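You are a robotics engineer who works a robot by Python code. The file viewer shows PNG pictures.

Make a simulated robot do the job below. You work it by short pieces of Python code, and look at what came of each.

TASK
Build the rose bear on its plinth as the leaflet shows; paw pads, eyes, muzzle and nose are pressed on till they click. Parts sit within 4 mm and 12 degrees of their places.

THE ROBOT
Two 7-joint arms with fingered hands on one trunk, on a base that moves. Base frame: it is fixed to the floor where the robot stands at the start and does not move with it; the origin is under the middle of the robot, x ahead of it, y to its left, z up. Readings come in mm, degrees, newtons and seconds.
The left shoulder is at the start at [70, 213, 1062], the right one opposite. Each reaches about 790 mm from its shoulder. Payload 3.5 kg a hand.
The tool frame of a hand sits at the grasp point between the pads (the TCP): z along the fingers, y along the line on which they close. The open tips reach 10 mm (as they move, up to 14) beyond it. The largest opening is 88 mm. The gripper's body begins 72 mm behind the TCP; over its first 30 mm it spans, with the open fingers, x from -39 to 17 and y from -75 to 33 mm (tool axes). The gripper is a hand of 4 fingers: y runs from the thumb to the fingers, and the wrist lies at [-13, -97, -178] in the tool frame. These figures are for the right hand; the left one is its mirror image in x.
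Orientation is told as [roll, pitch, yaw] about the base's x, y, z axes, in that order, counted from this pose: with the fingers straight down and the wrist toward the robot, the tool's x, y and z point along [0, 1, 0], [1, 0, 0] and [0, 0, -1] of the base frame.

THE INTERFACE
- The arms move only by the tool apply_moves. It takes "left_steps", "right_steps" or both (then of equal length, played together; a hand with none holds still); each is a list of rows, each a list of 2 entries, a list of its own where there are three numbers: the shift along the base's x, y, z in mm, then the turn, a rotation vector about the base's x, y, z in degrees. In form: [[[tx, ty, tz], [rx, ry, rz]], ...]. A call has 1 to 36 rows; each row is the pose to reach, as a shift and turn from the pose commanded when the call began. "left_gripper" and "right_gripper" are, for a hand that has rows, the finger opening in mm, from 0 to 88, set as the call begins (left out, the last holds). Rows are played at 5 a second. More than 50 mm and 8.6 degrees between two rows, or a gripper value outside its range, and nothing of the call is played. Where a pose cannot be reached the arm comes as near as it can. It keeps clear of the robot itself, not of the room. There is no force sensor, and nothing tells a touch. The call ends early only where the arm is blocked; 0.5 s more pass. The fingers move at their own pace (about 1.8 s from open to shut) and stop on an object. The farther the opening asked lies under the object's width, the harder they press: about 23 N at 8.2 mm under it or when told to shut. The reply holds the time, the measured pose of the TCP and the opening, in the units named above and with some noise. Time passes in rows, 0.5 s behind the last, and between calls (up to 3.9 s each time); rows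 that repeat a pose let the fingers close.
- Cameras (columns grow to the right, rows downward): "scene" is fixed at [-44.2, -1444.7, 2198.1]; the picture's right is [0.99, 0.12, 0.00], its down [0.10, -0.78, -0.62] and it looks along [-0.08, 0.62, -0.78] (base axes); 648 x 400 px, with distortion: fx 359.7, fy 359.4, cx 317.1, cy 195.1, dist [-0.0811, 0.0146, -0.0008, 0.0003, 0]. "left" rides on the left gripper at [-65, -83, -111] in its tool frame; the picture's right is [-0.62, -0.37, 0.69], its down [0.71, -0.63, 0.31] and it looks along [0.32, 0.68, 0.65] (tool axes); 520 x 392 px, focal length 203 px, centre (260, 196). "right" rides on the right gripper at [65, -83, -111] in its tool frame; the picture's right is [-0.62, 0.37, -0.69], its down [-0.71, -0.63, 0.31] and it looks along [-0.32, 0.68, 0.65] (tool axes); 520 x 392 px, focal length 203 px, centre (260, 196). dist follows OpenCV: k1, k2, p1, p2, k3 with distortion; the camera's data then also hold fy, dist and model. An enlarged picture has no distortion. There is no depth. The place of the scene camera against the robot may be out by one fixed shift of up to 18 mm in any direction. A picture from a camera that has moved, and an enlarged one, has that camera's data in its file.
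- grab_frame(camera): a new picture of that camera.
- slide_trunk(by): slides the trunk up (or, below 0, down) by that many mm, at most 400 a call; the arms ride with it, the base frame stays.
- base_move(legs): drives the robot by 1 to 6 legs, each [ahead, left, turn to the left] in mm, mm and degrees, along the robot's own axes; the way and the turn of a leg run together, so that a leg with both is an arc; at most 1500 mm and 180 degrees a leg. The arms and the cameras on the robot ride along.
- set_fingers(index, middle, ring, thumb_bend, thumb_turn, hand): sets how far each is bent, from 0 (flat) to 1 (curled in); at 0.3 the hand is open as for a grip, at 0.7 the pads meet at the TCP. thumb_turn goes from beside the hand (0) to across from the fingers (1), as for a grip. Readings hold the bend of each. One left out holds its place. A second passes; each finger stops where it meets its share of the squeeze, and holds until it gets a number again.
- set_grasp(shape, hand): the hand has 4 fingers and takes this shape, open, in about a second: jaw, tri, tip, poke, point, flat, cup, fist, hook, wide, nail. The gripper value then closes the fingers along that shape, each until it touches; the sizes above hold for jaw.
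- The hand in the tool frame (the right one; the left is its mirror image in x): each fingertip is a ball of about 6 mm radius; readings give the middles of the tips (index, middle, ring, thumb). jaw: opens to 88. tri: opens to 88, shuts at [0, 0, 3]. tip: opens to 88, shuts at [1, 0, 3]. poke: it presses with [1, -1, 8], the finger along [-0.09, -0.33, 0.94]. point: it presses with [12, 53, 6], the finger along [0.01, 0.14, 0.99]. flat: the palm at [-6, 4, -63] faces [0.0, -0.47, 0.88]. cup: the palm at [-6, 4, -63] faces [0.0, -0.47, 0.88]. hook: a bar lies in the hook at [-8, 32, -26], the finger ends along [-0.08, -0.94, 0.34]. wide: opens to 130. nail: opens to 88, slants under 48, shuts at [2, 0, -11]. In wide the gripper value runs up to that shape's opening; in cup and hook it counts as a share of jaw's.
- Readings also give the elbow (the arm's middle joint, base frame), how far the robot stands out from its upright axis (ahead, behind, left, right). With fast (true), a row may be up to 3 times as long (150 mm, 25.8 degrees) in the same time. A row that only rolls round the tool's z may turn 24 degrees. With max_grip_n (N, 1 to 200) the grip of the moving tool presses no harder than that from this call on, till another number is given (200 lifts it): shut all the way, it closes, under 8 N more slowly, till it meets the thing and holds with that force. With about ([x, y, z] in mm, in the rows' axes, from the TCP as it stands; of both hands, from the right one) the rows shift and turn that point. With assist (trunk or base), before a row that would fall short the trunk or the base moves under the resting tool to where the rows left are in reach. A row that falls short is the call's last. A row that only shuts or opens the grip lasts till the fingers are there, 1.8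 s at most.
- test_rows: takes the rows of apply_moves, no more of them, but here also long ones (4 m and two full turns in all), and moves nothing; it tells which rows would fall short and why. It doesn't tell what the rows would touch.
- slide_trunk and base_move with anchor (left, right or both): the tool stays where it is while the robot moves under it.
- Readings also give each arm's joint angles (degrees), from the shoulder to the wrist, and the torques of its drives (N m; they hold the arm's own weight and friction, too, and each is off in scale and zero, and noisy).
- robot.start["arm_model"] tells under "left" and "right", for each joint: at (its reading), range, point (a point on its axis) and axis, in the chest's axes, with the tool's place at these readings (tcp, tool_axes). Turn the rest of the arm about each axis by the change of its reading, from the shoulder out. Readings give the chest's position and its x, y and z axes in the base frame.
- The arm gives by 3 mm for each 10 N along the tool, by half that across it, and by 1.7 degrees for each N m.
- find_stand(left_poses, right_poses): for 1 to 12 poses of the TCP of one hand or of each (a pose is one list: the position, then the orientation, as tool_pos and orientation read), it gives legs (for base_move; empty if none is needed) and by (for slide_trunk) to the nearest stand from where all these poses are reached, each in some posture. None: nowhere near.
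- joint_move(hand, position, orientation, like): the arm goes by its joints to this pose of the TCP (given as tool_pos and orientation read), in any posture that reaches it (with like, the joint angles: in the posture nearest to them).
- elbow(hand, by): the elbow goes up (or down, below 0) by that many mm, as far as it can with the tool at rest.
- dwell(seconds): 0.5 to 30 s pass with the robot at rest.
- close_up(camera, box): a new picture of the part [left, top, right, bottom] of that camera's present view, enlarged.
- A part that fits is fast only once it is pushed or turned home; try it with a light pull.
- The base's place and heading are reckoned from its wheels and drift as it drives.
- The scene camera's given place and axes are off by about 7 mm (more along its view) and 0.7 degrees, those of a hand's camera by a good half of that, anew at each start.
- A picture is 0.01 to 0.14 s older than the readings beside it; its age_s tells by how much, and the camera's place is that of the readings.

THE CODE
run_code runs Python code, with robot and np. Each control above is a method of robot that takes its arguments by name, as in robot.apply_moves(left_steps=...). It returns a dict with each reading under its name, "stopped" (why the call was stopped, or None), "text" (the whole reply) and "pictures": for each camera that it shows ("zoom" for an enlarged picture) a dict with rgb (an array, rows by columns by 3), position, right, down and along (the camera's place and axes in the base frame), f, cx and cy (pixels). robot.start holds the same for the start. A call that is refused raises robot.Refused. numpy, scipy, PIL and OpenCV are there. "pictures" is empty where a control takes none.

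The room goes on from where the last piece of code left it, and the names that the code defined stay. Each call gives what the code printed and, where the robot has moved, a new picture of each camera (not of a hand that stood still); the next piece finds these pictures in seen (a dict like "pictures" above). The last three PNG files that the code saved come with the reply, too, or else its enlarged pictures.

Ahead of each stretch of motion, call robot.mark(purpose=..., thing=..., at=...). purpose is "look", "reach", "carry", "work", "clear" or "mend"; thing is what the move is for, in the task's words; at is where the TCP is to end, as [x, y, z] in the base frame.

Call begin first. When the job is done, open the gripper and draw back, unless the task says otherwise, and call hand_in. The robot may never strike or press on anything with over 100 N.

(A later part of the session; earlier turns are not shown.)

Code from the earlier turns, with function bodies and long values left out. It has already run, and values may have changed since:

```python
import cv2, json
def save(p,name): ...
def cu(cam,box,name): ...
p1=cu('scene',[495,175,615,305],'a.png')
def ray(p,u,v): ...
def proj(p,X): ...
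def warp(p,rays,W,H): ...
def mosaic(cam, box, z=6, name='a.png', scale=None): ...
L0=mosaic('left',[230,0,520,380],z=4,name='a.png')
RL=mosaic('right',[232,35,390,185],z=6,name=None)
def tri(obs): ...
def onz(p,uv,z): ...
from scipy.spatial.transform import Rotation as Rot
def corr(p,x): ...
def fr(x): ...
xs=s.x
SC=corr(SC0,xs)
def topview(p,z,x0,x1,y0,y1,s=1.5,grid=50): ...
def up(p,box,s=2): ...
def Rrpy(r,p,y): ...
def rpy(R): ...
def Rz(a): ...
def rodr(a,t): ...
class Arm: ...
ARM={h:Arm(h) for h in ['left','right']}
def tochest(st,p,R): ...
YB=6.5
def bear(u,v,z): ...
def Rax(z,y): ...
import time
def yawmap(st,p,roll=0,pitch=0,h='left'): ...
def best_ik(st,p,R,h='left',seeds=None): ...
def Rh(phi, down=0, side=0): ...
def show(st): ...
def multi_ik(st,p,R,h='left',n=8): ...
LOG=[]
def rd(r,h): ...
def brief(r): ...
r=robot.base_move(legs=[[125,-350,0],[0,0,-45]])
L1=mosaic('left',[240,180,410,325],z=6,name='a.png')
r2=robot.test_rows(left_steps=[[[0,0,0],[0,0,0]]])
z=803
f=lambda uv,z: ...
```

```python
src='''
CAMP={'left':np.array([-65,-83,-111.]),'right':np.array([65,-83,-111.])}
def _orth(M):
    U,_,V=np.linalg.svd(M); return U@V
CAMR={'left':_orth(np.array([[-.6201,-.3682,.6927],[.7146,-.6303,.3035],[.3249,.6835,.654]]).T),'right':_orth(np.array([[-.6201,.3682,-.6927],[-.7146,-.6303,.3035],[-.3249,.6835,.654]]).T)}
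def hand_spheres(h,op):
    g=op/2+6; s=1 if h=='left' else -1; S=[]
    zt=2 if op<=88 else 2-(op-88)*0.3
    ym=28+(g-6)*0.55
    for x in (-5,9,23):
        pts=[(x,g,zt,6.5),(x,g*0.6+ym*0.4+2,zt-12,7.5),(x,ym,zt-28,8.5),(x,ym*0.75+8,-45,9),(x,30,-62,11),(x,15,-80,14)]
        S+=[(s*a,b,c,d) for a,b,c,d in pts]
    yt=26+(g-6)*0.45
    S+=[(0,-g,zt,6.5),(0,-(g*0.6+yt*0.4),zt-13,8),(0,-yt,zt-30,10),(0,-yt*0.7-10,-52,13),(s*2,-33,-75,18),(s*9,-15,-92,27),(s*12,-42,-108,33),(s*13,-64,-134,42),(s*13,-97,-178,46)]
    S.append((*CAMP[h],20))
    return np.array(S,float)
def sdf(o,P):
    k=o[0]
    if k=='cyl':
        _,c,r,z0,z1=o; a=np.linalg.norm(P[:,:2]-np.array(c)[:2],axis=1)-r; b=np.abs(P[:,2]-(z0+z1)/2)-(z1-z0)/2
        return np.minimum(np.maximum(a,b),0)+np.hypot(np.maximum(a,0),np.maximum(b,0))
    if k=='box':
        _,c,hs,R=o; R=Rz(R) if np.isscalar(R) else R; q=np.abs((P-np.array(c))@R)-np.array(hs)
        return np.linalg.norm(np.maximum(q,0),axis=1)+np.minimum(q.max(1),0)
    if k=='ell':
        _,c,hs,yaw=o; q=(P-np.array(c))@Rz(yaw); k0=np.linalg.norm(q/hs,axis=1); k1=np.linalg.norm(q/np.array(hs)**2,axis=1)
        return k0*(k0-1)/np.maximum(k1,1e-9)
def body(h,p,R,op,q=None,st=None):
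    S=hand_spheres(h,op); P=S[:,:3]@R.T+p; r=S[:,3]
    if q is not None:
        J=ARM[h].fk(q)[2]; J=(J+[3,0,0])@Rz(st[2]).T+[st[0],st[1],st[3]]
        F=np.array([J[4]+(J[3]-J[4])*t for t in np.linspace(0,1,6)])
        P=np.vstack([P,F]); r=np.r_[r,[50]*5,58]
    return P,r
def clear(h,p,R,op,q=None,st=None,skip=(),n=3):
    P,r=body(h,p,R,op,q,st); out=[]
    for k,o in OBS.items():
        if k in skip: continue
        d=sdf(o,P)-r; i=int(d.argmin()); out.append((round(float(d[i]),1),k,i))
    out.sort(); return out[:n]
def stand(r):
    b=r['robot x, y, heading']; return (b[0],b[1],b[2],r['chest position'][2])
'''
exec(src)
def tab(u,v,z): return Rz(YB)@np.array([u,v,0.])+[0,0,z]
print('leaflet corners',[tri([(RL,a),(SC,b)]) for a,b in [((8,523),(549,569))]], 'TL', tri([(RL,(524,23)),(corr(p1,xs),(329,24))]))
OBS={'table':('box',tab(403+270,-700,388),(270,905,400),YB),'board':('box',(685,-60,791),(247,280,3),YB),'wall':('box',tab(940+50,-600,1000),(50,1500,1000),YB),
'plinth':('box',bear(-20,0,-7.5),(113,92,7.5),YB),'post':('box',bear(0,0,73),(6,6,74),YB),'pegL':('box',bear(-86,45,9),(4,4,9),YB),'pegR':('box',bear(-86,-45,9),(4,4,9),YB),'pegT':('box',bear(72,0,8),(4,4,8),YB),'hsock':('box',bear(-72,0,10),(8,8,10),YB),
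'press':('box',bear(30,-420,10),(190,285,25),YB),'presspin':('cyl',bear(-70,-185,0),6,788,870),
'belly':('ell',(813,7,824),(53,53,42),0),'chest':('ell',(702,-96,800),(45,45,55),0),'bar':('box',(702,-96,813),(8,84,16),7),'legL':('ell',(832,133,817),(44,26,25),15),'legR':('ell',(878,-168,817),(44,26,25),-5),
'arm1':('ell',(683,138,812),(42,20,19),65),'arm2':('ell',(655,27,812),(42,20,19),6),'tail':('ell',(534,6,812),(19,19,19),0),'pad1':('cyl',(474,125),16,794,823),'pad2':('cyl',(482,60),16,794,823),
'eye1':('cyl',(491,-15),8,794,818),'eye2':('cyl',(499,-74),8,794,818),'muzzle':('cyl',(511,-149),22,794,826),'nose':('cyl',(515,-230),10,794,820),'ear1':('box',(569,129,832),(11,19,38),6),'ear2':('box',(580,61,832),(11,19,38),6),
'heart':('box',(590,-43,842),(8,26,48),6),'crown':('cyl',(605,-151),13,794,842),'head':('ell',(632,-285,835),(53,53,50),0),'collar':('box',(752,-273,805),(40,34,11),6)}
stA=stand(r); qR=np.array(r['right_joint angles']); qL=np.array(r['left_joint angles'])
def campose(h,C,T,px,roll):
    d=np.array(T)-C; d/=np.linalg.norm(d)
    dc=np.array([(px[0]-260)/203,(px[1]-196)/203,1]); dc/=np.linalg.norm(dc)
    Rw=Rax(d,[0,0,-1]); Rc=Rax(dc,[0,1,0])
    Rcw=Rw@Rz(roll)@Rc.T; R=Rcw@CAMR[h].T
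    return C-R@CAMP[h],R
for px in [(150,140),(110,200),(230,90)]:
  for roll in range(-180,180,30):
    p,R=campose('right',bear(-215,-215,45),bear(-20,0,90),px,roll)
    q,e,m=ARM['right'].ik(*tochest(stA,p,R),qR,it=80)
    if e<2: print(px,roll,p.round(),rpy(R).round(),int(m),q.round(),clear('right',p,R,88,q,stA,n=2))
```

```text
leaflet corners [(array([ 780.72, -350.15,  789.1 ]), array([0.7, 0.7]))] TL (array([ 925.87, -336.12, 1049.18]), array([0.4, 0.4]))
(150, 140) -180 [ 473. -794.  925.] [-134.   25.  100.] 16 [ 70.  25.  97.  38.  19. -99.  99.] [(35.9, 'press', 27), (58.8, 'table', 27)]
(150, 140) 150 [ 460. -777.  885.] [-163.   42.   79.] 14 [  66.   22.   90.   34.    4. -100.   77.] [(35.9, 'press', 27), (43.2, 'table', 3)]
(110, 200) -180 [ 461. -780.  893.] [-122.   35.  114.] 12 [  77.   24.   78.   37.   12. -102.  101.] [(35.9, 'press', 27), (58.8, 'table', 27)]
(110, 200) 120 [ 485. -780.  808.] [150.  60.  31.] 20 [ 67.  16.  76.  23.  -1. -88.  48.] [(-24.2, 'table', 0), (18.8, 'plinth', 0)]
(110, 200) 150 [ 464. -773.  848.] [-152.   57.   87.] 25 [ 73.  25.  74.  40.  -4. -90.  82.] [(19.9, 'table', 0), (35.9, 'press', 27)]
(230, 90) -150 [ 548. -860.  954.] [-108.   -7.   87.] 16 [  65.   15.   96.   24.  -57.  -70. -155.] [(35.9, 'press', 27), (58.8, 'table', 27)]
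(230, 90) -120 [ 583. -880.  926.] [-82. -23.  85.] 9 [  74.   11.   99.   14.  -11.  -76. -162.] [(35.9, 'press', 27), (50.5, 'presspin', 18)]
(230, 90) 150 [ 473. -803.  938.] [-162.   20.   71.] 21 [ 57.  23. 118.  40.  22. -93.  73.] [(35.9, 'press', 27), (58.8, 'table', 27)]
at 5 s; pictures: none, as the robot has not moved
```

```python
res=[]
t0=time.time()
for az in [25,40,55]:
 for dist in [300,360]:
  C=bear(-30-dist*np.cos(np.radians(az)),-dist*np.sin(np.radians(az)),45)
  for px in [(110,110),(90,200),(100,290),(250,85),(370,80)]:
   for roll in range(-180,180,30):
    p,R=campose('right',C,bear(-30,0,85),px,roll)
    q,e,m=ARM['right'].ik(*tochest(stA,p,R),qR,it=50)
    if e<2 and m>15:
        P,rr=body('right',p,R,88); db=(np.linalg.norm(P[:,:2]-bear(-60,-20,0)[:2],axis=1)-rr).min()
        c=clear('right',p,R,88,q,stA,n=1)
        ang=np.degrees(Rot.from_matrix(R@rd(r,'right')[1].T).magnitude())
        if c[0][0]>25: res.append((az,dist,px,roll,p.round(),rpy(R).round(),int(m),q.round(),c,int(db),int(ang)))
for x in res: print(*x)
print(time.time()-t0)
```

```text
0) 150 [ 439. -721.  807.] [-120.   70.   85.] 42 [105.  30.  16.  99. -41. -17. 106.] [(35.2, 'table', 0)] 141 147
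25 300 (250, 85) -120 [ 502. -861.  913.] [-77. -20.  57.] 19 [ 106.   28.   16.   86.  -65.    9. -138.] [(60.1, 'press', 18)] 113 110
25 300 (250, 85) 90 [ 413. -704.  862.] [138.  16.  17.] 35 [ 46.  27.  96.  55. -49. -80.  54.] [(32.1, 'table', 15)] 119 136
25 300 (250, 85) 120 [ 414. -718.  910.] [169.  20.  31.] 29 [ 46.  36.  92.  74. -55. -60.  81.] [(67.9, 'table', 3)] 127 159
25 300 (370, 80) -150 [ 503. -889.  895.] [-83.   3.  38.] 20 [ 117.   -3.  -12.   94.  -58.   50. -130.] [(42.2, 'press', 0)] 125 113
25 300 (370, 80) 90 [ 399. -729.  938.] [159.  -8.  19.] 16 [ 31.  15. 130.  61. -47. -85.  66.] [(78.8, 'table', 23)] 128 165
25 360 (110, 110) -180 [ 354. -755.  926.] [-138.   25.   83.] 47 [ 52.  61.  97.  94. -23. -67. 118.] [(159.3, 'table', 1)] 220 176
25 360 (110, 110) -120 [ 403. -842.  966.] [-105.  -25.   90.] 16 [  70.   52.   72.   78.  -68.  -46. -146.] [(144.0, 'press', 18)] 196 134
25 360 (110, 110) -90 [ 431. -885.  944.] [-83. -49.  80.] 20 [  70.   48.   74.   68.  -63.  -40. -116.] [(103.2, 'press', 18)] 196 112
25 360 (110, 110) -60 [ 453. -910.  900.] [-34. -65.  41.] 20 [ 71.  41.  67.  53. -63. -35. -82.] [(70.6, 'press', 18)] 208 91
25 360 (110, 110) -30 [ 462. -913.  845.] [ 26. -56.  -9.] 27 [ 68.  35.  66.  41. -57. -39. -54.] [(39.7, 'press', 12)] 215 76
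25 360 (110, 110) 60 [ 407. -804.  754.] [ 86.  18. -23.] 31 [ 68.  35.  49.  50. -52. -49.  21.] [(39.7, 'table', 0)] 168 86
25 360 (110, 110) 90 [ 378. -761.  776.] [109.  40.  -8.] 33 [ 72.  41.  46.  64. -51. -53.  43.] [(66.8, 'table', 0)] 173 105
25 360 (110, 110) 120 [ 356. -735.  820.] [149.  52.  25.] 35 [ 75.  47.  47.  77. -49. -59.  67.] [(92.6, 'table', 0)] 197 127
25 360 (110, 110) 150 [ 347. -733.  875.] [-166.   46.   63.] 40 [ 72.  55.  59.  87. -44. -64.  95.] [(121.2, 'table', 0)] 216 151
25 360 (90, 200) -180 [ 363. -740.  887.] [-119.   37.   96.] 47 [ 88.  59.  54.  96. -24. -60. 120.] [(131.9, 'table', 0)] 222 168
25 360 (90, 200) -120 [ 393. -803.  953.] [-99. -20. 107.] 18 [  65.   48.   85.   70.  -66.  -70. -135.] [(132.3, 'press', 18)] 207 147
25 360 (90, 200) -90 [ 419. -845.  953.] [-90. -48. 104.] 25 [  56.   39.  105.   56.  -59.  -73. -106.] [(104.9, 'press', 18)] 196 126
25 360 (90, 200) -60 [ 443. -880.  927.] [-58. -75.  79.] 32 [ 54.  31. 112.  42. -51. -72. -83.] [(72.9, 'press', 18)] 200 108
25 360 (90, 200) -30 [ 460. -898.  884.] [ 56. -69. -29.] 31 [ 53.  27. 111.  34. -44. -67. -63.] [(57.9, 'press', 18)] 213 93
25 360 (90, 200) 90 [ 409. -790.  770.] [107.  43. -29.] 31 [ 81.  40.  32.  75. -52. -25.  45.] [(47.1, 'table', 0)] 168 108
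25 360 (90, 200) 120 [ 384. -755.  795.] [144.  65.   5.] 35 [ 90.  43.  25.  87. -49. -32.  69.] [(75.1, 'table', 0)] 180 126
25 360 (90, 200) 150 [ 367. -737.  838.] [-147.   61.   71.] 40 [ 97.  48.  26.  94. -44. -44.  96.] [(100.1, 'table', 0)] 205 147
25 360 (100, 290) -180 [ 373. -739.  846.] [-96.  43. 110.] 44 [109.  48.  26.  99. -26. -48. 126.] [(116.7, 'table', 0)] 206 165
25 360 (100, 290) -120 [ 381. -770.  930.] [-88. -16. 119.] 23 [  67.   45.   87.   66.  -61.  -89. -129.] [(123.5, 'press', 18)] 202 157
25 360 (100, 290) -90 [ 401. -807.  950.] [-88. -46. 122.] 18 [  54.   35.  120.   54.  -37.  -97. -113.] [(106.8, 'press', 18)] 202 139
25 360 (100, 290) -60 [ 426. -846.  945.] [-92. -76. 129.] 15 [ 53.  26. 131.  39. -22. -95. -98.] [(86.3, 'press', 18)] 203 124
25 360 (100, 290) 0 [ 462. -891.  877.] [102. -45. -59.] 18 [ 47.  19. 129.  29. -33. -72. -44.] [(55.7, 'press', 18)] 199 104
25 360 (100, 290) 90 [ 434. -823.  774.] [110.  44. -46.] 30 [ 83.  38.  28.  81. -53.  -1.  49.] [(34.6, 'table', 0)] 172 116
25 360 (100, 290) 120 [ 409. -784.  778.] [133.  72. -22.] 36 [ 98.  36.  14.  95. -47.  -7.  75.] [(62.0, 'table', 0)] 175 130
25 360 (100, 290) 150 [ 387. -753.  804.] [-117.   71.   88.] 42 [108.  37.  10. 101. -42. -23. 102.] [(91.4, 'table', 0)] 195 147
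25 360 (250, 85) -120 [ 452. -891.  910.] [-76. -19.  57.] 20 [ 108.   38.   16.   88.  -64.   -0. -140.] [(81.4, 'press', 0)] 169 110
25 360 (250, 85) -90 [ 463. -900.  862.] [-46. -30.  47.] 24 [ 104.   32.   14.   72.  -59.  -11. -101.] [(41.0, 'press', 0)] 172 92
25 360 (250, 85) 30 [ 396. -773.  777.] [82. -6.  4.] 22 [ 61.  25.  82.  29. -10. -93. -32.] [(35.3, 'table', 13)] 147 95
25 360 (250, 85) 60 [ 374. -744.  812.] [109.   8.   7.] 22 [ 52.  30.  93.  44. -28. -93.  11.] [(56.7, 'table', 2)] 159 113
25 360 (250, 85) 90 [ 363. -735.  860.] [138.  18.  17.] 30 [ 42.  36. 101.  60. -46. -85.  54.] [(79.5, 'table', 2)] 172 135
25 360 (250, 85) 120 [ 364. -749.  908.] [169.  21.  31.] 29 [ 41.  44.  97.  77. -55. -66.  84.] [(104.3, 'table', 3)] 177 158
25 360 (370, 80) -150 [ 453. -920.  893.] [-83.   4.  38.] 16 [ 116.    8.  -14.   96.  -67.   43. -142.] [(42.4, 'press', 0)] 180 113
25 360 (370, 80) -30 [ 397. -798.  750.] [ 36. -17.  38.] 17 [ 74.  15.  55.  19.  -2. -96. -84.] [(32.2, 'table', 14)] 148 94
40 300 (110, 110) -180 [ 420. -779.  928.] [-139.   25.   97.] 21 [ 65.  37. 102.  57.  36. -94.  80.] [(80.3, 'press', 27)] 167 170
40 300 (110, 110) -150 [ 449. -813.  961.] [-122.    0.  105.] 15 [  55.   24.  119.   42.  -59.  -97. -157.] [(80.3, 'press', 27)] 152 165
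40 300 (110, 110) -120 [ 488. -851.  968.] [-106.  -25.  106.] 25 [  60.   21.  117.   33.  -46.  -89. -139.] [(80.3, 'press', 27)] 138 142
40 300 (110, 110) 120 [ 418. -758.  823.] [149.  51.  40.] 22 [ 64.  27.  78.  40. -20. -92.  58.] [(36.0, 'table', 0)] 140 125
40 300 (110, 110) 150 [ 408. -759.  878.] [-167.   44.   77.] 22 [ 64.  36.  87.  56.  -6. -92.  79.] [(76.2, 'table', 1)] 163 147
40 300 (90, 200) -180 [ 425. -762.  890.] [-121.   36.  110.] 29 [ 77.  40.  80.  64.  11. -86. 101.] [(80.3, 'press', 27)] 166 161
40 300 (90, 200) 150 [ 429. -757.  841.] [-149.   60.   84.] 42 [ 78.  37.  58.  63. -31. -73.  99.] [(46.2, 'table', 0)] 149 140
40 300 (100, 290) -180 [ 435. -758.  849.] [-97.  43. 123.] 41 [ 91.  37.  55.  70.  -4. -74. 116.] [(67.0, 'table', 0)] 146 155
40 300 (100, 290) 150 [ 453. -767.  807.] [-120.   70.  100.] 48 [ 94.  32.  32.  72. -35. -50. 107.] [(30.1, 'table', 0)] 135 138
40 300 (250, 85) -120 [ 549. -885.  913.] [-77. -20.  72.] 15 [  85.   22.   34.   37.  -69.  -21. -113.] [(50.5, 'press', 18)] 117 120
40 300 (250, 85) 120 [ 428. -770.  910.] [169.  20.  46.] 22 [ 47.  26. 118.  51.  -8. -92.  64.] [(61.9, 'table', 5)] 121 157
40 300 (250, 85) 150 [ 450. -798.  946.] [-160.   16.   60.] 25 [ 42.  34. 122.  69. -17. -71. 101.] [(80.3, 'press', 27)] 114 179
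40 360 (110, 110) -120 [ 449. -893.  966.] [-105.  -25.  105.] 17 [  61.   25.  123.   29.  -33.  -98. -146.] [(113.4, 'press', 18)] 194 143
40 360 (90, 200) -180 [ 385. -805.  887.] [-119.   37.  111.] 20 [ 80.  42.  74.  58.  17. -94.  94.] [(125.5, 'press', 18)] 216 160
40 360 (90, 200) 120 [ 409. -814.  795.] [144.  65.  20.] 41 [ 70.  35.  59.  45. -39. -73.  76.] [(57.4, 'table', 0)] 177 120
40 360 (90, 200) 150 [ 388. -801.  838.] [-147.   61.   86.] 33 [ 77.  42.  62.  59. -22. -82.  92.] [(92.4, 'table', 0)] 200 140
40 360 (100, 290) -180 [ 393. -801.  846.] [-96.  43. 125.] 33 [ 92.  41.  52.  65.   1. -81. 110.] [(93.5, 'press', 18)] 203 155
40 360 (100, 290) 120 [ 440. -835.  778.] [133.  72.  -7.] 38 [ 84.  34.  33.  59. -45. -41.  85.] [(34.5, 'table', 0)] 174 123
40 360 (100, 290) 150 [ 411. -811.  804.] [-117.   71.  103.] 50 [ 93.  38.  34.  68. -34. -58. 104.] [(77.5, 'table', 0)] 191 138
40 360 (250, 85) -120 [ 509. -928.  910.] [-76. -19.  72.] 23 [  80.   29.   55.   36.  -61.  -42. -120.] [(54.0, 'press', 18)] 171 120
40 360 (370, 80) -150 [ 518. -955.  893.] [-83.   4.  53.] 16 [ 103.    8.  -17.   59.  -68.   26. -122.] [(39.0, 'press', 0)] 183 123
55 360 (370, 80) -180 [ 560. -962.  942.] [-113.    6.   61.] 18 [ 81.   1. -61.  20. -35.  80. -76.] [(53.7, 'press', 5)] 180 145
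9.819241285324097
at 5 s; pictures: none, as the robot has not moved
```

```python
src2='''
from scipy.spatial.transform import Slerp
ST={'r':None}
def cur(h): return rd(ST['r'],h)
def curq(h): return np.array(ST['r'][h+'_joint angles'])
def dense(wps,blend=40):
    # wps: list of (p,R) from the start; rounded corners
    P=np.array([w[0] for w in wps],float); Rs=Rot.from_matrix(np.array([w[1] for w in wps]))
    L=[max(np.linalg.norm(P[i+1]-P[i]),5.6*np.degrees((Rs[i+1]*Rs[i].inv()).magnitude()),1e-3) for i in range(len(P)-1)]
    s=np.r_[0,np.cumsum(L)]; sl=Slerp(s,Rs)
    def lin(t): t=min(max(t,0),s[-1]); return np.array([np.interp(t,s,P[:,k]) for k in range(3)]),sl(t)
    def f(t):
        for i in range(1,len(P)-1):
            b=min(blend,L[i-1]*0.5,L[i]*0.5)
            if abs(t-s[i])<b:
                u=(t-s[i]+b)/(2*b); (a,Ra),(c,Rc)=lin(s[i]-b),lin(s[i]+b)
                p=(1-u)**2*a+2*u*(1-u)*P[i]+u*u*c
                va=(Ra*Rs[i].inv()).as_rotvec(); vc=(Rc*Rs[i].inv()).as_rotvec()
                return p,(Rot.from_rotvec((1-u)**2*va+u*u*vc)*Rs[i]).as_matrix()
        p,R=lin(t); return p,R.as_matrix()
    return f,s[-1]
def timing(L,v,v0,v1,n=None):
    acc=14.
    def prof(n,vv): 
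        k=np.arange(n); return np.minimum(vv,np.minimum(v0+acc*k*(0.5+0.25*k),v1+acc*k[::-1]*(0.3+0.2*k[::-1])))
    if n is None:
        n=1
        while prof(n,v).sum()<L: n+=1
    d=prof(n,v); return np.cumsum(d)/d.sum()*L
def plan(h,wps,v=44,v0=14,v1=6,blend=40,n=None,start=None):
    f,L=dense([start or cur(h)]+list(wps),blend)
    return [f(t) for t in timing(L,v,min(v0,v),min(v1,v),n)]
def torows(poses,ref):
    return [[(p-ref[0]).round(2).tolist(),np.degrees(Rot.from_matrix(R@ref[1].T).as_rotvec()).round(3).tolist()] for p,R in poses]
def check(h,poses,op,skip=(),load=None,verbose=True):
    q=curq(h); st=stand(ST['r']); worst={}; mm=99; me=0
    for i,(p,R) in enumerate(poses):
        q,e,m=ARM[h].ik(*tochest(st,p,R),q,it=14,null=0.3); mm=min(mm,m); me=max(me,e)
        for d,k,j in clear(h,p,R,op,q,st,skip,n=4):
            if k not in worst or d<worst[k][0]: worst[k]=(d,i,j)
        if load is not None:
            Lp=np.array(load,float); Pw=Lp[:,:3]@R.T+p
            for k,o in OBS.items():
                if k in skip: continue
                d=round(float((sdf(o,Pw)-Lp[:,3]).min()),1)
                if 'L:'+k not in worst or d<worst['L:'+k][0]: worst['L:'+k]=(d,i,0)
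    w=sorted(worst.items(),key=lambda t:t[1][0])[:6]
    print(h,len(poses),'rows; margin',int(mm),'err',round(me,1),'q',q.round().astype(int).tolist(),'| clear',[(k,)+v for k,v in w])
def test(**kw):
    a={h+'_steps':torows(ps,cur(h))[:36] for h,ps in kw.items()}
    if max(len(ps) for ps in kw.values())>36: a={h+'_steps':torows(ps[::-2][::-1],cur(h)) for h,ps in kw.items()}
    t=robot.test_rows(**a)['text']; t='\\n'.join(l for l in t.split('\\n') if 'fingertips at the last' not in l); print('test:',t); return t.startswith('every row')
def go(left=None,right=None,lg=None,rg=None,quiet=False,**kw):
    H={h:list(ps) for h,ps in [('left',left),('right',right)] if ps}
    n=max(len(v) for v in H.values())
    for h in H: H[h]+= [H[h][-1]]*(n-len(H[h]))
    ref={h:cur(h) for h in H}
    for i in range(0,n,36):
        a={h+'_steps':torows(H[h][i:i+36],ref[h]) for h in H}
        if i==0:
            if lg is not None: a['left_gripper']=lg
            if rg is not None: a['right_gripper']=rg
        r=robot.apply_moves(**a,**kw); ST['r']=r; LOG.append({k:v for k,v in r.items() if k!='pictures'})
        ref={h:H[h][min(i+35,n-1)] for h in H}
        if r['stopped']: break
    if not quiet:
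        for h in H:
            p,R=cur(h); print('t',r['time_s'],h,p,r[h+'_orientation'],'err',p-H[h][-1][0],np.degrees(Rot.from_matrix(R@H[h][-1][1].T).as_rotvec()),'open',r[h+'_opening'],'q',np.round(curq(h)).astype(int).tolist(),'chest',r['chest position'][2])
    if r['stopped']: print('STOPPED',r['stopped'])
    extra=[l for l in r['text'].split('\\n') if ':' not in l or l.split(':')[0] not in robot.start]
    if extra: print(extra)
    return r
def upd(r): ST['r']=r; LOG.append({k:v for k,v in r.items() if k!='pictures'}); return r
'''
exec(src2); ST['r']=r
az=32;dist=330
obsP,obsR=campose('right',bear(-30-dist*np.cos(np.radians(az)),-dist*np.sin(np.radians(az)),48),bear(-30,0,85),(100,120),-45)
print(obsP,rpy(obsR))
pr=plan('right',[(obsP+[-120,0,70],Rrpy(0,-45,0)),(obsP,obsR)])
check('right',pr,88); test(right=pr)
for yaw in [35,45,55]:
    Rg=Rrpy(-42,0,yaw); cb=np.array([813,7,826.]); pg=cb-Rg@[5,0,-3]
    pl=plan('left',[(np.array([640,-350,1050.]),Rrpy(-20,0,0)),(pg+[0,0,130],Rg),(pg,Rg)])
    check('left',pl,130); 
    Rp=Rrpy(-42,0,yaw-15); pp=bear(0,0,32)-Rp@[5,0,-3]
    print(clear('left',pp,Rp,130,n=5))
test(left=pl)
```

```text
[ 509.86 -913.39  882.32] [  1.28 -66.52  18.3 ]
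right 15 rows; margin 11 err 0.4 q [64, 22, 104, 23, -26, -69, -90] | clear [('press', 15.0, 14, 18), ('table', 44.3, 14, 18), ('presspin', 83.2, 14, 0), ('plinth', 126.8, 14, 18)]
test: every row is in reach
left 24 rows; margin 0 err 431.3 q [92, 127, 74, 89, 22, 1, -34] | clear [('belly', 7.9, 23, 20), ('board', 19.1, 23, 12), ('table', 25.1, 23, 12), ('legL', 30.1, 23, 14), ('chest', 43.2, 21, 18), ('wall', 61.4, 19, 0)]
[(15.7, 'hsock', 18), (19.1, 'plinth', 12), (21.4, 'pegT', 6), (24.8, 'post', 4), (30.3, 'pegR', 18)]
left 24 rows; margin 0 err 474.4 q [88, 127, 75, 96, 21, 13, -24] | clear [('belly', 7.9, 23, 20), ('board', 19.1, 23, 12), ('legL', 24.2, 23, 14), ('table', 25.1, 23, 12), ('chest', 41.8, 21, 18), ('wall', 67.9, 19, 0)]
[(19.1, 'plinth', 12), (21.9, 'hsock', 18), (25.0, 'pegR', 18), (25.4, 'post', 4), (29.5, 'pegT', 0)]
left 24 rows; margin 0 err 514.4 q [83, 125, 77, 100, 22, 25, -13] | clear [('belly', 7.9, 23, 20), ('board', 19.1, 23, 12), ('legL', 20.2, 23, 13), ('table', 25.1, 23, 12), ('chest', 57.1, 20, 18), ('wall', 76.1, 19, 0)]
[(19.1, 'plinth', 12), (25.5, 'pegR', 18), (25.5, 'post', 5), (28.5, 'hsock', 19), (34.1, 'table', 12)]
test: left hand would fall short: row 8, 9, 10, 11, 12, 13, 14, 15, 16, 17, 18, 19, 20, 21, 22, 23, 24 (row 8: joint 1, 5 at its end (1 is at the shoulder); short by 12.0 mm and 2.0 degrees; another posture of the arm reaches the last pose; with assist the robot looks for a place from which the rows are in reach)
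at 5 s; pictures: scene
```

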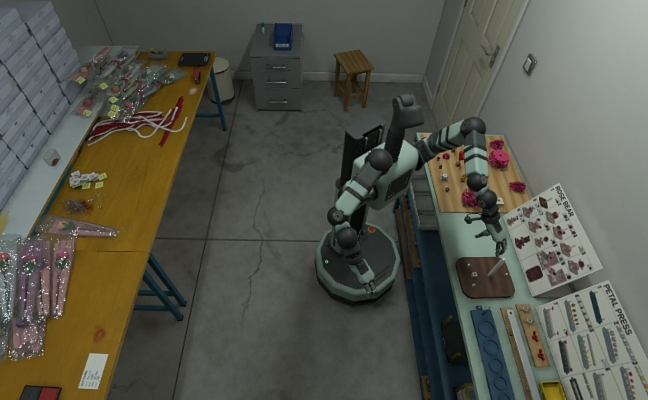

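```python
BL=np.array([780.7,-350.2,789.1]);TLc=np.array([925.9,-336.1,1049.2]); e1=TLc-BL; hl=np.linalg.norm(e1); e1/=hl; e2=Rz(YB)@[0,-1,0]; e2-=e1*(e2@e1); e2/=np.linalg.norm(e2)
OBS['leaflet']=('box',BL+e1*hl/2+e2*440,(hl/2,440,3),np.c_[e1,e2,np.cross(e1,e2)])
yaw=45;Rg=Rrpy(-42,0,yaw); cb=np.array([813,7,826.]); pg=cb-Rg@[5,0,-3]
for mid,Rm in [((740,-400,1000),Rrpy(-15,-10,-10)),((740,-380,980),Rrpy(-20,-20,0)),((700,-380,970),Rrpy(-10,-25,0))]:
    pl=plan('left',[(np.array(mid,float),Rm),(pg+[0,0,130],Rg),(pg,Rg)])
    check('left',pl,130); test(left=pl)
```

```text
left 24 rows; margin 0 err 47.4 q [94, 128, 74, 95, 25, 14, -28] | clear [('belly', 7.9, 23, 20), ('board', 19.1, 23, 12), ('legL', 24.2, 23, 14), ('table', 25.1, 23, 12), ('chest', 41.9, 21, 18), ('leaflet', 66.5, 10, 0)]
test: left hand would fall short: row 11, 12, 13, 14, 15, 16, 17, 18, 19, 20, 21, 22, 23, 24 (row 11: joint 1, 5 at its end (1 is at the shoulder); short by 19.0 mm and 3.0 degrees; another posture of the arm reaches the last pose; with assist the robot looks for a place from which the rows are in reach)
left 24 rows; margin 0 err 26.3 q [95, 128, 74, 95, 25, 15, -28] | clear [('belly', 7.9, 23, 20), ('board', 19.1, 23, 12), ('legL', 24.2, 23, 14), ('table', 25.1, 23, 12), ('chest', 41.8, 21, 18), ('wall', 67.9, 19, 0)]
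test: left hand would fall short: row 11, 12, 13, 14, 15, 16, 17, 18, 19, 20, 21, 22 (row 11: joint 1, 5 at its end (1 is at the shoulder); short by 25.0 mm and 3.0 degrees; another posture of the arm reaches the last pose; with assist the robot looks for a place from which the rows are in reach)
left 24 rows; margin 0 err 120.3 q [126, 52, -77, 91, -57, 32, 45] | clear [('belly', 7.9, 23, 20), ('board', 19.1, 23, 12), ('legL', 24.2, 23, 14), ('table', 25.1, 23, 12), ('chest', 41.8, 21, 18), ('head', 63.1, 11, 18)]
test: every row is in reach
at 5 s; pictures: scene
```

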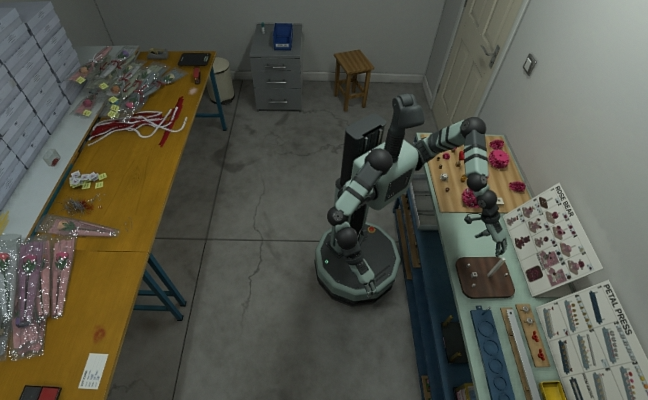

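```python
def sim(h,poses,st,q,pr=True):
    Q=[];E=[]
    for p,R in poses:
        q,e,m=ARM[h].ik(*tochest(st,p,R),q,it=14,null=0.3); Q.append(q);E.append(e)
    Q=np.array(Q); A=ARM[h]; M=np.minimum(Q-A.rng[:,0],A.rng[:,1]-Q)
    if pr: print('  maxerr',round(max(E),1),'min margins',M.min(0).round(),'max step',np.abs(np.diff(Q,axis=0)).max(0).round())
    return Q
Rp=Rrpy(-42,0,yaw-15); pp=bear(0,0,32)-Rp@[5,0,-3]
for dz in [0,70,140,200]:
  for mid,Rm in [((740,-380,990),Rrpy(-25,-20,0))]:
    s0=(cur('left')[0]+[0,0,dz],cur('left')[1])
    pl=plan('left',[(np.array(mid,float),Rm),(pg+[0,0,130],Rg),(pg,Rg)],start=s0)
    pl2=plan('left',[(pg+[0,0,150],Rg),(np.array([740,-380,1010.]),Rrpy(-42,0,37)),(pp+[0,0,180],Rp),(pp,Rp)],start=(pg,Rg))
    st=stA[:3]+(stA[3]+dz,); print('dz',dz)
    Q=sim('left',pl+pl2,st,qL); print(Q[[len(pl)-1,len(pl)+10,-7,-1]].round())
    allp=[(p-[0,0,dz],R) for p,R in pl+pl2]
    test(left=allp)
```

```text
dz 0
  maxerr 340.6 min margins [13. 15.  0. 11.  0. 79. 82.] max step [39. 19. 49.  9. 11.  7. 11.]
[[ 95. 128.  74.  95.  25.  15. -28.]
 [ 70.  93. 147. 130.  84.  27.  38.]
 [138.  -5.  39.  89.  65.  -3.  80.]
 [114.  -7.  37.  84.  66.  16.  90.]]
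test: left hand would fall short: row 18, 19, 20, 21, 22, 23, 24, 25, 26 (row 18: joint 3, 5 at its end (1 is at the shoulder); short by 28.0 mm and 0.0 degrees; another posture of the arm reaches the last pose; with assist the robot looks for a place from which the rows are in reach)
dz 70
  maxerr 149.4 min margins [22. 14. 32. 10.  0. 68. 81.] max step [34. 19. 40.  9. 14.  9. 14.]
[[ 97. 123.  57.  89.   9.  13. -28.]
 [ 80.  98. 115. 132.  84.  40.  37.]
 [130.  -6.  37.  90.  64.   5.  87.]
 [101.  -7.  38.  76.  66.  24.  88.]]
test: left hand would fall short: row 19, 20, 21, 22, 23, 24, 25, 26 (row 19: joint 3, 5 at its end (1 is at the shoulder); short by 69.0 mm and 1.0 degrees; another posture of the arm reaches the last pose; with assist the robot looks for a place from which the rows are in reach)
dz 140
  maxerr 56.6 min margins [23. 14. 52. 11.  0. 61. 75.] max step [20. 20. 27.  9. 18.  9. 20.]
[[101. 113.  32.  79. -10.  12. -20.]
 [ 81. 101.  95. 130.  62.  51.  26.]
 [120.  -7.  36.  88.  64.  13.  91.]
 [ 88.  -6.  41.  63.  64.  33.  80.]]
test: every row is in reach
dz 200
  maxerr 5.6 min margins [23. 14. 68. 12.  0. 53. 72.] max step [21. 18. 25.  9. 23. 10. 26.]
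[[128. 110.  -3.  66. -18.  10. -16.]
 [ 79. 101.  78. 126.  33.  57.   8.]
 [110.  -7.  35.  83.  65.  19.  91.]
 [ 75.  -6.  46.  49.  57.  40.  68.]]
test: every row is in reach
at 5 s; pictures: scene
```

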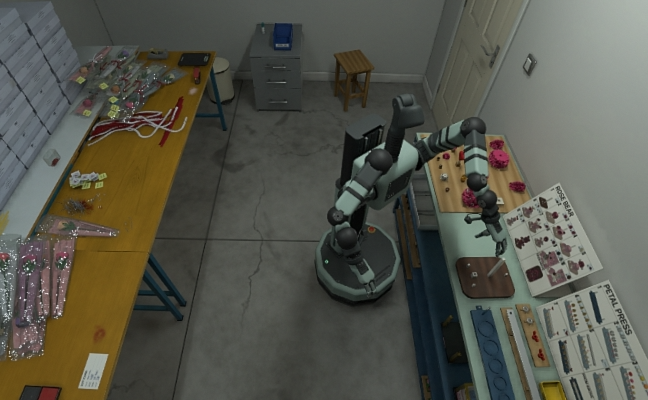

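```python
stH=stA[:3]+(stA[3]+135,)
res=[]
for az in [12,20,28,35]:
 for dist in [300,340]:
  C=bear(-30-dist*np.cos(np.radians(az)),-dist*np.sin(np.radians(az)),62)
  for px in [(110,110),(90,200),(180,85),(250,85)]:
   for roll in range(-135,46,15):
    p,R=campose('right',C,bear(-30,0,85),px,roll)
    q,e,m=ARM['right'].ik(*tochest(stH,p,R),qR,it=50)
    if e<2 and m>18:
        P,rr=body('right',p,R,88); db=(np.linalg.norm(P[:,:2]-bear(-60,-20,0)[:2],axis=1)-rr).min()
        c=clear('right',p,R,88,q,stH,n=1)
        ang=np.degrees(Rot.from_matrix(R@rd(r,'right')[1].T).magnitude())
        if c[0][0]>25 and db>140 and ang<125: res.append((az,dist,px,roll,p.round(),rpy(R).round(),int(m),q.round().astype(int).tolist(),c[0][:2],int(db),int(ang)))
for x in res: print(*x)
```

```text
12 300 (90, 200) -45 [ 471. -829.  921.] [  9. -78.   2.] 25 [42, 24, 101, 41, -59, -51, -86] (49.2, 'press') 147 92
12 300 (90, 200) -30 [ 475. -837.  897.] [ 51. -68. -37.] 29 [40, 21, 105, 35, -54, -51, -76] (40.4, 'press') 156 86
12 300 (90, 200) -15 [ 478. -839.  873.] [ 66. -55. -49.] 30 [39, 19, 106, 32, -50, -49, -65] (43.3, 'press') 159 82
12 340 (110, 110) -75 [ 423. -848.  937.] [-61. -57.  51.] 18 [57, 45, 67, 74, -66, -21, -125] (108.5, 'press') 177 93
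12 340 (110, 110) -60 [ 429. -860.  912.] [-33. -62.  28.] 18 [58, 43, 63, 68, -65, -17, -107] (95.7, 'press') 184 83
12 340 (110, 110) -45 [ 433. -866.  885.] [ -2. -61.   0.] 18 [59, 39, 57, 61, -65, -14, -88] (90.7, 'press') 191 74
12 340 (110, 110) -30 [ 435. -865.  857.] [ 23. -54. -20.] 18 [60, 35, 50, 53, -66, -10, -68] (64.9, 'press') 194 67
12 340 (110, 110) -15 [ 434. -858.  830.] [ 40. -44. -31.] 18 [59, 31, 43, 46, -66, -8, -48] (41.2, 'press') 193 63
12 340 (110, 110) 0 [ 431. -844.  806.] [ 51. -32. -37.] 19 [58, 28, 40, 41, -64, -9, -31] (34.7, 'press') 188 61
12 340 (110, 110) 15 [ 426. -824.  786.] [ 60. -19. -40.] 21 [55, 27, 40, 39, -62, -12, -17] (34.7, 'table') 179 63
12 340 (110, 110) 30 [ 419. -801.  773.] [ 68.  -6. -41.] 23 [54, 27, 41, 39, -60, -17, -6] (34.7, 'table') 169 68
12 340 (110, 110) 45 [ 411. -775.  766.] [ 76.   7. -40.] 25 [54, 27, 41, 43, -58, -20, 5] (39.0, 'table') 159 75
12 340 (90, 200) -90 [ 412. -788.  965.] [-86. -48.  89.] 18 [50, 43, 82, 69, -65, -51, -130] (123.2, 'press') 173 117
12 340 (90, 200) -75 [ 420. -810.  955.] [-76. -61.  81.] 20 [45, 39, 91, 62, -64, -52, -114] (107.0, 'press') 172 108
12 340 (90, 200) -60 [ 427. -828.  940.] [-52. -73.  60.] 21 [42, 35, 97, 54, -63, -52, -99] (92.2, 'press') 176 99
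12 340 (90, 200) -45 [ 433. -842.  920.] [  8. -77.   2.] 22 [40, 31, 100, 46, -61, -52, -85] (80.8, 'press') 183 91
12 340 (90, 200) -30 [ 438. -850.  896.] [ 50. -68. -36.] 25 [38, 27, 102, 40, -58, -50, -72] (75.1, 'press') 190 85
12 340 (90, 200) -15 [ 440. -852.  872.] [ 65. -55. -49.] 28 [38, 25, 102, 36, -56, -47, -60] (70.6, 'press') 196 81
12 340 (90, 200) 0 [ 441. -848.  847.] [ 73. -41. -54.] 29 [37, 24, 98, 34, -55, -42, -47] (43.0, 'press') 193 79
12 340 (90, 200) 15 [ 439. -838.  824.] [ 78. -26. -55.] 28 [38, 25, 89, 34, -55, -35, -32] (35.7, 'press') 189 79
12 340 (90, 200) 30 [ 435. -823.  805.] [ 82. -12. -56.] 23 [41, 25, 71, 34, -61, -22, -11] (33.3, 'table') 187 82
12 340 (90, 200) 45 [ 430. -804.  790.] [ 86.   2. -55.] 18 [47, 25, 49, 39, -65, -7, 8] (34.6, 'table') 177 87
12 340 (180, 85) -90 [ 430. -849.  922.] [-62. -40.  44.] 18 [76, 43, 40, 84, -66, -1, -138] (110.1, 'press') 162 91
12 340 (180, 85) -75 [ 435. -858.  897.] [-43. -45.  32.] 20 [77, 40, 36, 78, -63, 0, -118] (93.1, 'press') 167 81
12 340 (180, 85) -60 [ 437. -860.  871.] [-21. -47.  18.] 21 [77, 36, 32, 71, -62, -1, -97] (68.8, 'press') 170 72
12 340 (180, 85) -45 [ 438. -856.  845.] [ -0. -45.   4.] 22 [75, 33, 29, 63, -61, -3, -77] (45.0, 'press') 171 65
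12 340 (180, 85) -30 [ 436. -845.  820.] [ 19. -39.  -8.] 22 [71, 30, 29, 54, -61, -8, -58] (26.0, 'press') 168 60
12 340 (180, 85) -15 [ 432. -829.  799.] [ 35. -32. -16.] 23 [65, 28, 33, 44, -60, -16, -42] (25.1, 'press') 162 58
12 340 (180, 85) 15 [ 419. -785.  774.] [ 60. -13. -24.] 34 [52, 27, 57, 36, -49, -41, -26] (25.6, 'table') 146 66
12 340 (180, 85) 30 [ 411. -759.  771.] [ 71.  -2. -24.] 33 [49, 26, 64, 35, -45, -49, -17] (29.9, 'table') 141 73
12 340 (180, 85) 45 [ 402. -734.  775.] [ 82.   8. -23.] 34 [46, 26, 67, 36, -45, -54, -5] (35.2, 'table') 140 83
12 340 (250, 85) -105 [ 437. -850.  899.] [-61. -23.  40.] 18 [91, 31, 15, 90, -66, 20, -140] (78.2, 'press') 149 92
12 340 (250, 85) -90 [ 440. -853.  874.] [-45. -27.  34.] 22 [92, 27, 11, 84, -61, 16, -118] (57.0, 'press') 151 82
12 340 (250, 85) -75 [ 440. -850.  849.] [-28. -30.  27.] 25 [90, 26, 11, 76, -58, 9, -98] (37.9, 'press') 152 74
12 340 (250, 85) 45 [ 392. -696.  804.] [94.  3. -8.] 28 [42, 21, 88, 31, -21, -80, -23] (36.6, 'table') 140 98
20 300 (110, 110) -60 [ 490. -868.  913.] [-34. -63.  36.] 24 [53, 27, 79, 39, -60, -37, -95] (40.7, 'press') 151 87
20 300 (110, 110) -45 [ 495. -873.  886.] [ -1. -62.   8.] 30 [51, 24, 85, 33, -51, -42, -85] (29.8, 'press') 159 79
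20 300 (110, 110) -30 [ 496. -872.  858.] [ 24. -54. -12.] 26 [50, 22, 91, 29, -39, -47, -80] (31.8, 'press') 164 72
20 300 (90, 200) -45 [ 491. -848.  921.] [  9. -78.  10.] 20 [47, 15, 124, 23, -18, -78, -112] (34.2, 'press') 148 96
20 300 (180, 85) -45 [ 498. -861.  846.] [  0. -45.  11.] 30 [62, 23, 57, 33, -50, -31, -74] (35.3, 'press') 140 71
20 340 (110, 110) -75 [ 447. -874.  937.] [-61. -57.  59.] 18 [53, 36, 77, 49, -66, -38, -108] (88.6, 'press') 177 97
20 340 (110, 110) -60 [ 454. -885.  912.] [-33. -62.  36.] 23 [52, 32, 80, 42, -61, -40, -94] (73.2, 'press') 185 87
20 340 (110, 110) -45 [ 459. -891.  885.] [ -2. -61.   8.] 30 [50, 29, 85, 35, -53, -44, -83] (67.5, 'press') 192 78
20 340 (110, 110) -30 [ 461. -889.  857.] [ 23. -54. -12.] 28 [49, 27, 90, 31, -43, -48, -77] (50.2, 'press') 196 71
20 340 (90, 200) -90 [ 428. -816.  965.] [-86. -48.  97.] 26 [44, 31, 106, 46, -58, -77, -119] (108.7, 'press') 171 122
20 340 (90, 200) -75 [ 439. -836.  955.] [-76. -61.  89.] 32 [43, 27, 114, 39, -49, -79, -111] (92.4, 'press') 171 112
20 340 (90, 200) -60 [ 448. -853.  940.] [-52. -73.  68.] 27 [43, 23, 119, 33, -38, -80, -106] (76.0, 'press') 176 103
20 340 (90, 200) -45 [ 456. -866.  920.] [  8. -77.  10.] 23 [44, 21, 123, 26, -24, -79, -104] (62.5, 'press') 183 96
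20 340 (180, 85) -90 [ 454. -874.  922.] [-62. -40.  52.] 18 [73, 38, 43, 65, -66, -13, -123] (88.7, 'press') 162 96
20 340 (180, 85) -75 [ 459. -882.  897.] [-43. -45.  40.] 18 [73, 33, 39, 55, -65, -13, -102] (74.7, 'press') 168 86
20 340 (180, 85) -60 [ 462. -884.  871.] [-21. -47.  26.] 18 [69, 29, 36, 42, -66, -15, -79] (61.9, 'press') 171 77
20 340 (180, 85) -45 [ 462. -879.  845.] [ -0. -45.  12.] 30 [62, 28, 55, 35, -53, -32, -73] (34.8, 'press') 172 70
20 340 (250, 85) -105 [ 461. -874.  899.] [-61. -23.  48.] 18 [89, 28, 15, 73, -65, 8, -127] (70.2, 'press') 149 97
20 340 (250, 85) -90 [ 464. -877.  874.] [-45. -27.  42.] 21 [87, 25, 13, 65, -62, 3, -106] (49.1, 'press') 152 88
20 340 (250, 85) -75 [ 464. -873.  849.] [-28. -30.  35.] 23 [82, 23, 14, 53, -61, -6, -86] (27.3, 'press') 152 81
28 300 (110, 110) -75 [ 506. -874.  938.] [-62. -57.  67.] 23 [51, 19, 109, 25, -35, -70, -124] (52.2, 'press') 142 102
28 340 (110, 110) -105 [ 447. -861.  971.] [-93. -36.  88.] 24 [47, 27, 106, 37, -59, -74, -132] (115.5, 'press') 168 124
28 340 (110, 110) -90 [ 462. -880.  957.] [-80. -47.  81.] 29 [49, 25, 108, 31, -49, -73, -125] (92.1, 'press') 171 113
28 340 (110, 110) -75 [ 474. -896.  937.] [-61. -57.  67.] 23 [51, 23, 111, 26, -34, -74, -123] (68.2, 'press') 178 102
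28 340 (180, 85) -90 [ 481. -895.  922.] [-62. -40.  60.] 24 [60, 29, 69, 36, -59, -41, -114] (66.3, 'press') 163 102
28 340 (180, 85) -75 [ 488. -902.  897.] [-43. -45.  48.] 27 [58, 26, 80, 29, -45, -52, -109] (47.9, 'press') 169 92
28 340 (180, 85) -60 [ 491. -904.  871.] [-21. -47.  34.] 19 [58, 22, 92, 22, -20, -62, -115] (44.0, 'press') 173 83
28 340 (250, 85) -90 [ 491. -897.  874.] [-45. -27.  50.] 23 [73, 23, 31, 34, -60, -22, -97] (46.1, 'press') 153 95
28 340 (250, 85) -75 [ 491. -893.  849.] [-28. -30.  43.] 26 [66, 23, 59, 28, -37, -47, -103] (26.7, 'press') 154 87
35 340 (180, 85) -105 [ 495. -899.  943.] [-78. -32.  76.] 20 [56, 21, 100, 23, -39, -72, -142] (77.5, 'press') 158 117
35 340 (250, 85) -120 [ 506. -903.  922.] [-75. -17.  66.] 21 [66, 24, 53, 30, -62, -33, -129] (68.6, 'press') 148 117
35 340 (250, 85) -105 [ 514. -909.  899.] [-61. -23.  63.] 22 [64, 22, 68, 25, -44, -49, -128] (40.9, 'press') 152 108
at 5 s; pictures: none, as the robot has not moved
```

```python
robot.mark(purpose='reach',thing='belly of the bear',at=(pg+[0,0,120]).round().tolist())
upd(robot.slide_trunk(by=135)); upd(robot.set_grasp(shape='wide',hand='left')); brief(ST['r']); print(ST['r']['left_fingertips'])
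az=22;dist=335
obsP,obsR=campose('right',bear(-30-dist*np.cos(np.radians(az)),-dist*np.sin(np.radians(az)),62),bear(-30,0,85),(120,105),-50)
pl=plan('left',[(np.array([740,-380,1020.]),Rrpy(-25,-20,0)),(pg+[0,0,120],Rg)])
pr=plan('right',[(obsP+[-110,0,70],Rrpy(-5,-45,0)),(obsP,obsR)],n=len(pl))
check('left',pl,130); check('right',pr,88)
if test(left=pl,right=pr): r=go(left=pl,right=pr)
```

```text
t 7.7 stopped None | base [121.9, -333.6, -44.5] chest z 1196.2
  left [549.1, -683.0, 1166.4] [0.1, 0.1, -44.7] open 128.2 q [150, 5, 44, 94, 45, -20, -2]
  right [82.1, -896.6, 1180.7] [0.1, 0.0, -44.6] open 87.5 q [164, -3, -72, 118, -59, -25, -26]
[[-5.5, 69.3, -10.7], [9.1, 67.5, -9.5], [23.5, 69.9, -12.3], [-0.1, -69.5, -12.3]]
left 21 rows; margin 10 err 0.1 q [91, 127, 71, 94, 19, 14, -26] | clear [('wall', 67.9, 20, 0), ('belly', 82.4, 18, 12), ('leaflet', 87.0, 10, 6), ('chest', 106.1, 17, 18), ('legL', 107.1, 20, 12), ('head', 108.1, 12, 18)]
right 21 rows; margin 11 err 0.2 q [51, 26, 87, 30, -51, -49, -88] | clear [('press', 57.1, 20, 18), ('table', 75.5, 20, 18), ('presspin', 109.7, 20, 6), ('plinth', 131.7, 20, 18)]
test: every row is in reach
t 13.2 left [815.8   4.3 946.5] [-41.9, -0.1, 45.2] err [-1.25  1.35 -0.62] [0.14 0.   0.2 ] open 129.6 q [148, 58, -78, 92, -46, 25, 32] chest 1198.2
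t 13.2 right [ 469.1 -889.6  891.1] [-11.2, -59.9, 18.6] err [-1.23  2.61  2.12] [-0.02  0.18 -0.03] open 87.7 q [51, 21, 81, 19, -62, -48, -76] chest 1198.2
["left joints allow a turn about the tool's z of: [50.0, -130.0]", "right joints allow a turn about the tool's z of: [0.0, -40.0]"]
at 13 s; pictures: scene, right, left
```

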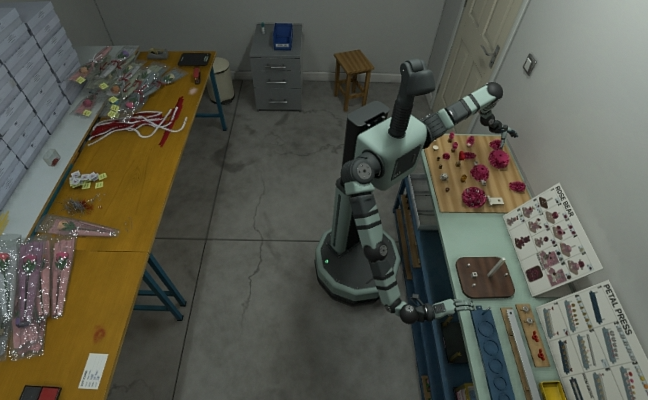

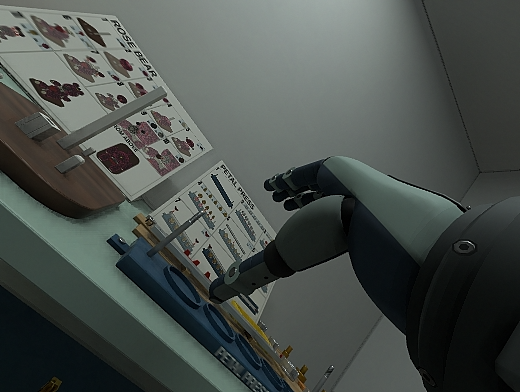

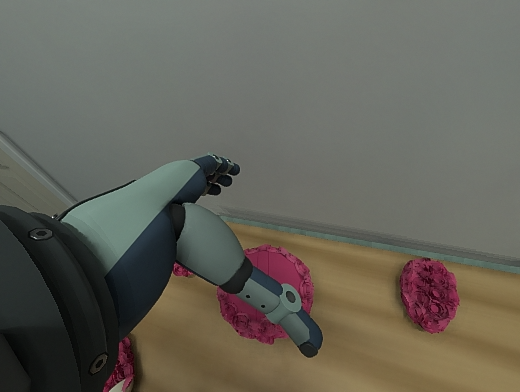

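```python
L2=mosaic('left',[160,200,470,360],z=5,name='a.png')
R1=mosaic('right',[0,20,215,225],z=6,name='b.png')
def view(p,C,up=(0,0,1),half=(60,45),s=8,name=None):
    # virtual upright camera from p's place, looking at C; s px per mm at C
    d=np.array(C,float)-p['position']; D=np.linalg.norm(d); d/=D
    rt=np.cross(d,up); rt/=np.linalg.norm(rt); dn=np.cross(d,rt)
    W,H=int(2*half[0]*s),int(2*half[1]*s); q=dict(position=p['position'],right=rt,down=dn,along=d,f=D*s,cx=W/2,cy=H/2)
    K=lambda c:np.array([[c['f'],0,c['cx']],[0,c['f'],c['cy']],[0,0,1]]); M=lambda c:np.array([c['right'],c['down'],c['along']])
    Hm=K(q)@M(q)@np.linalg.inv(M(p))@np.linalg.inv(K(p))
    q['rgb']=cv2.warpPerspective(p['rgb'],Hm,(W,H),flags=cv2.INTER_CUBIC)
    if name: save(q,name)
    return q
view(R1,bear(-30,0,60),half=(170,110),s=4.5,name='c.png');
```

```text
at 13 s; pictures: a.png, b.png, c.png
```

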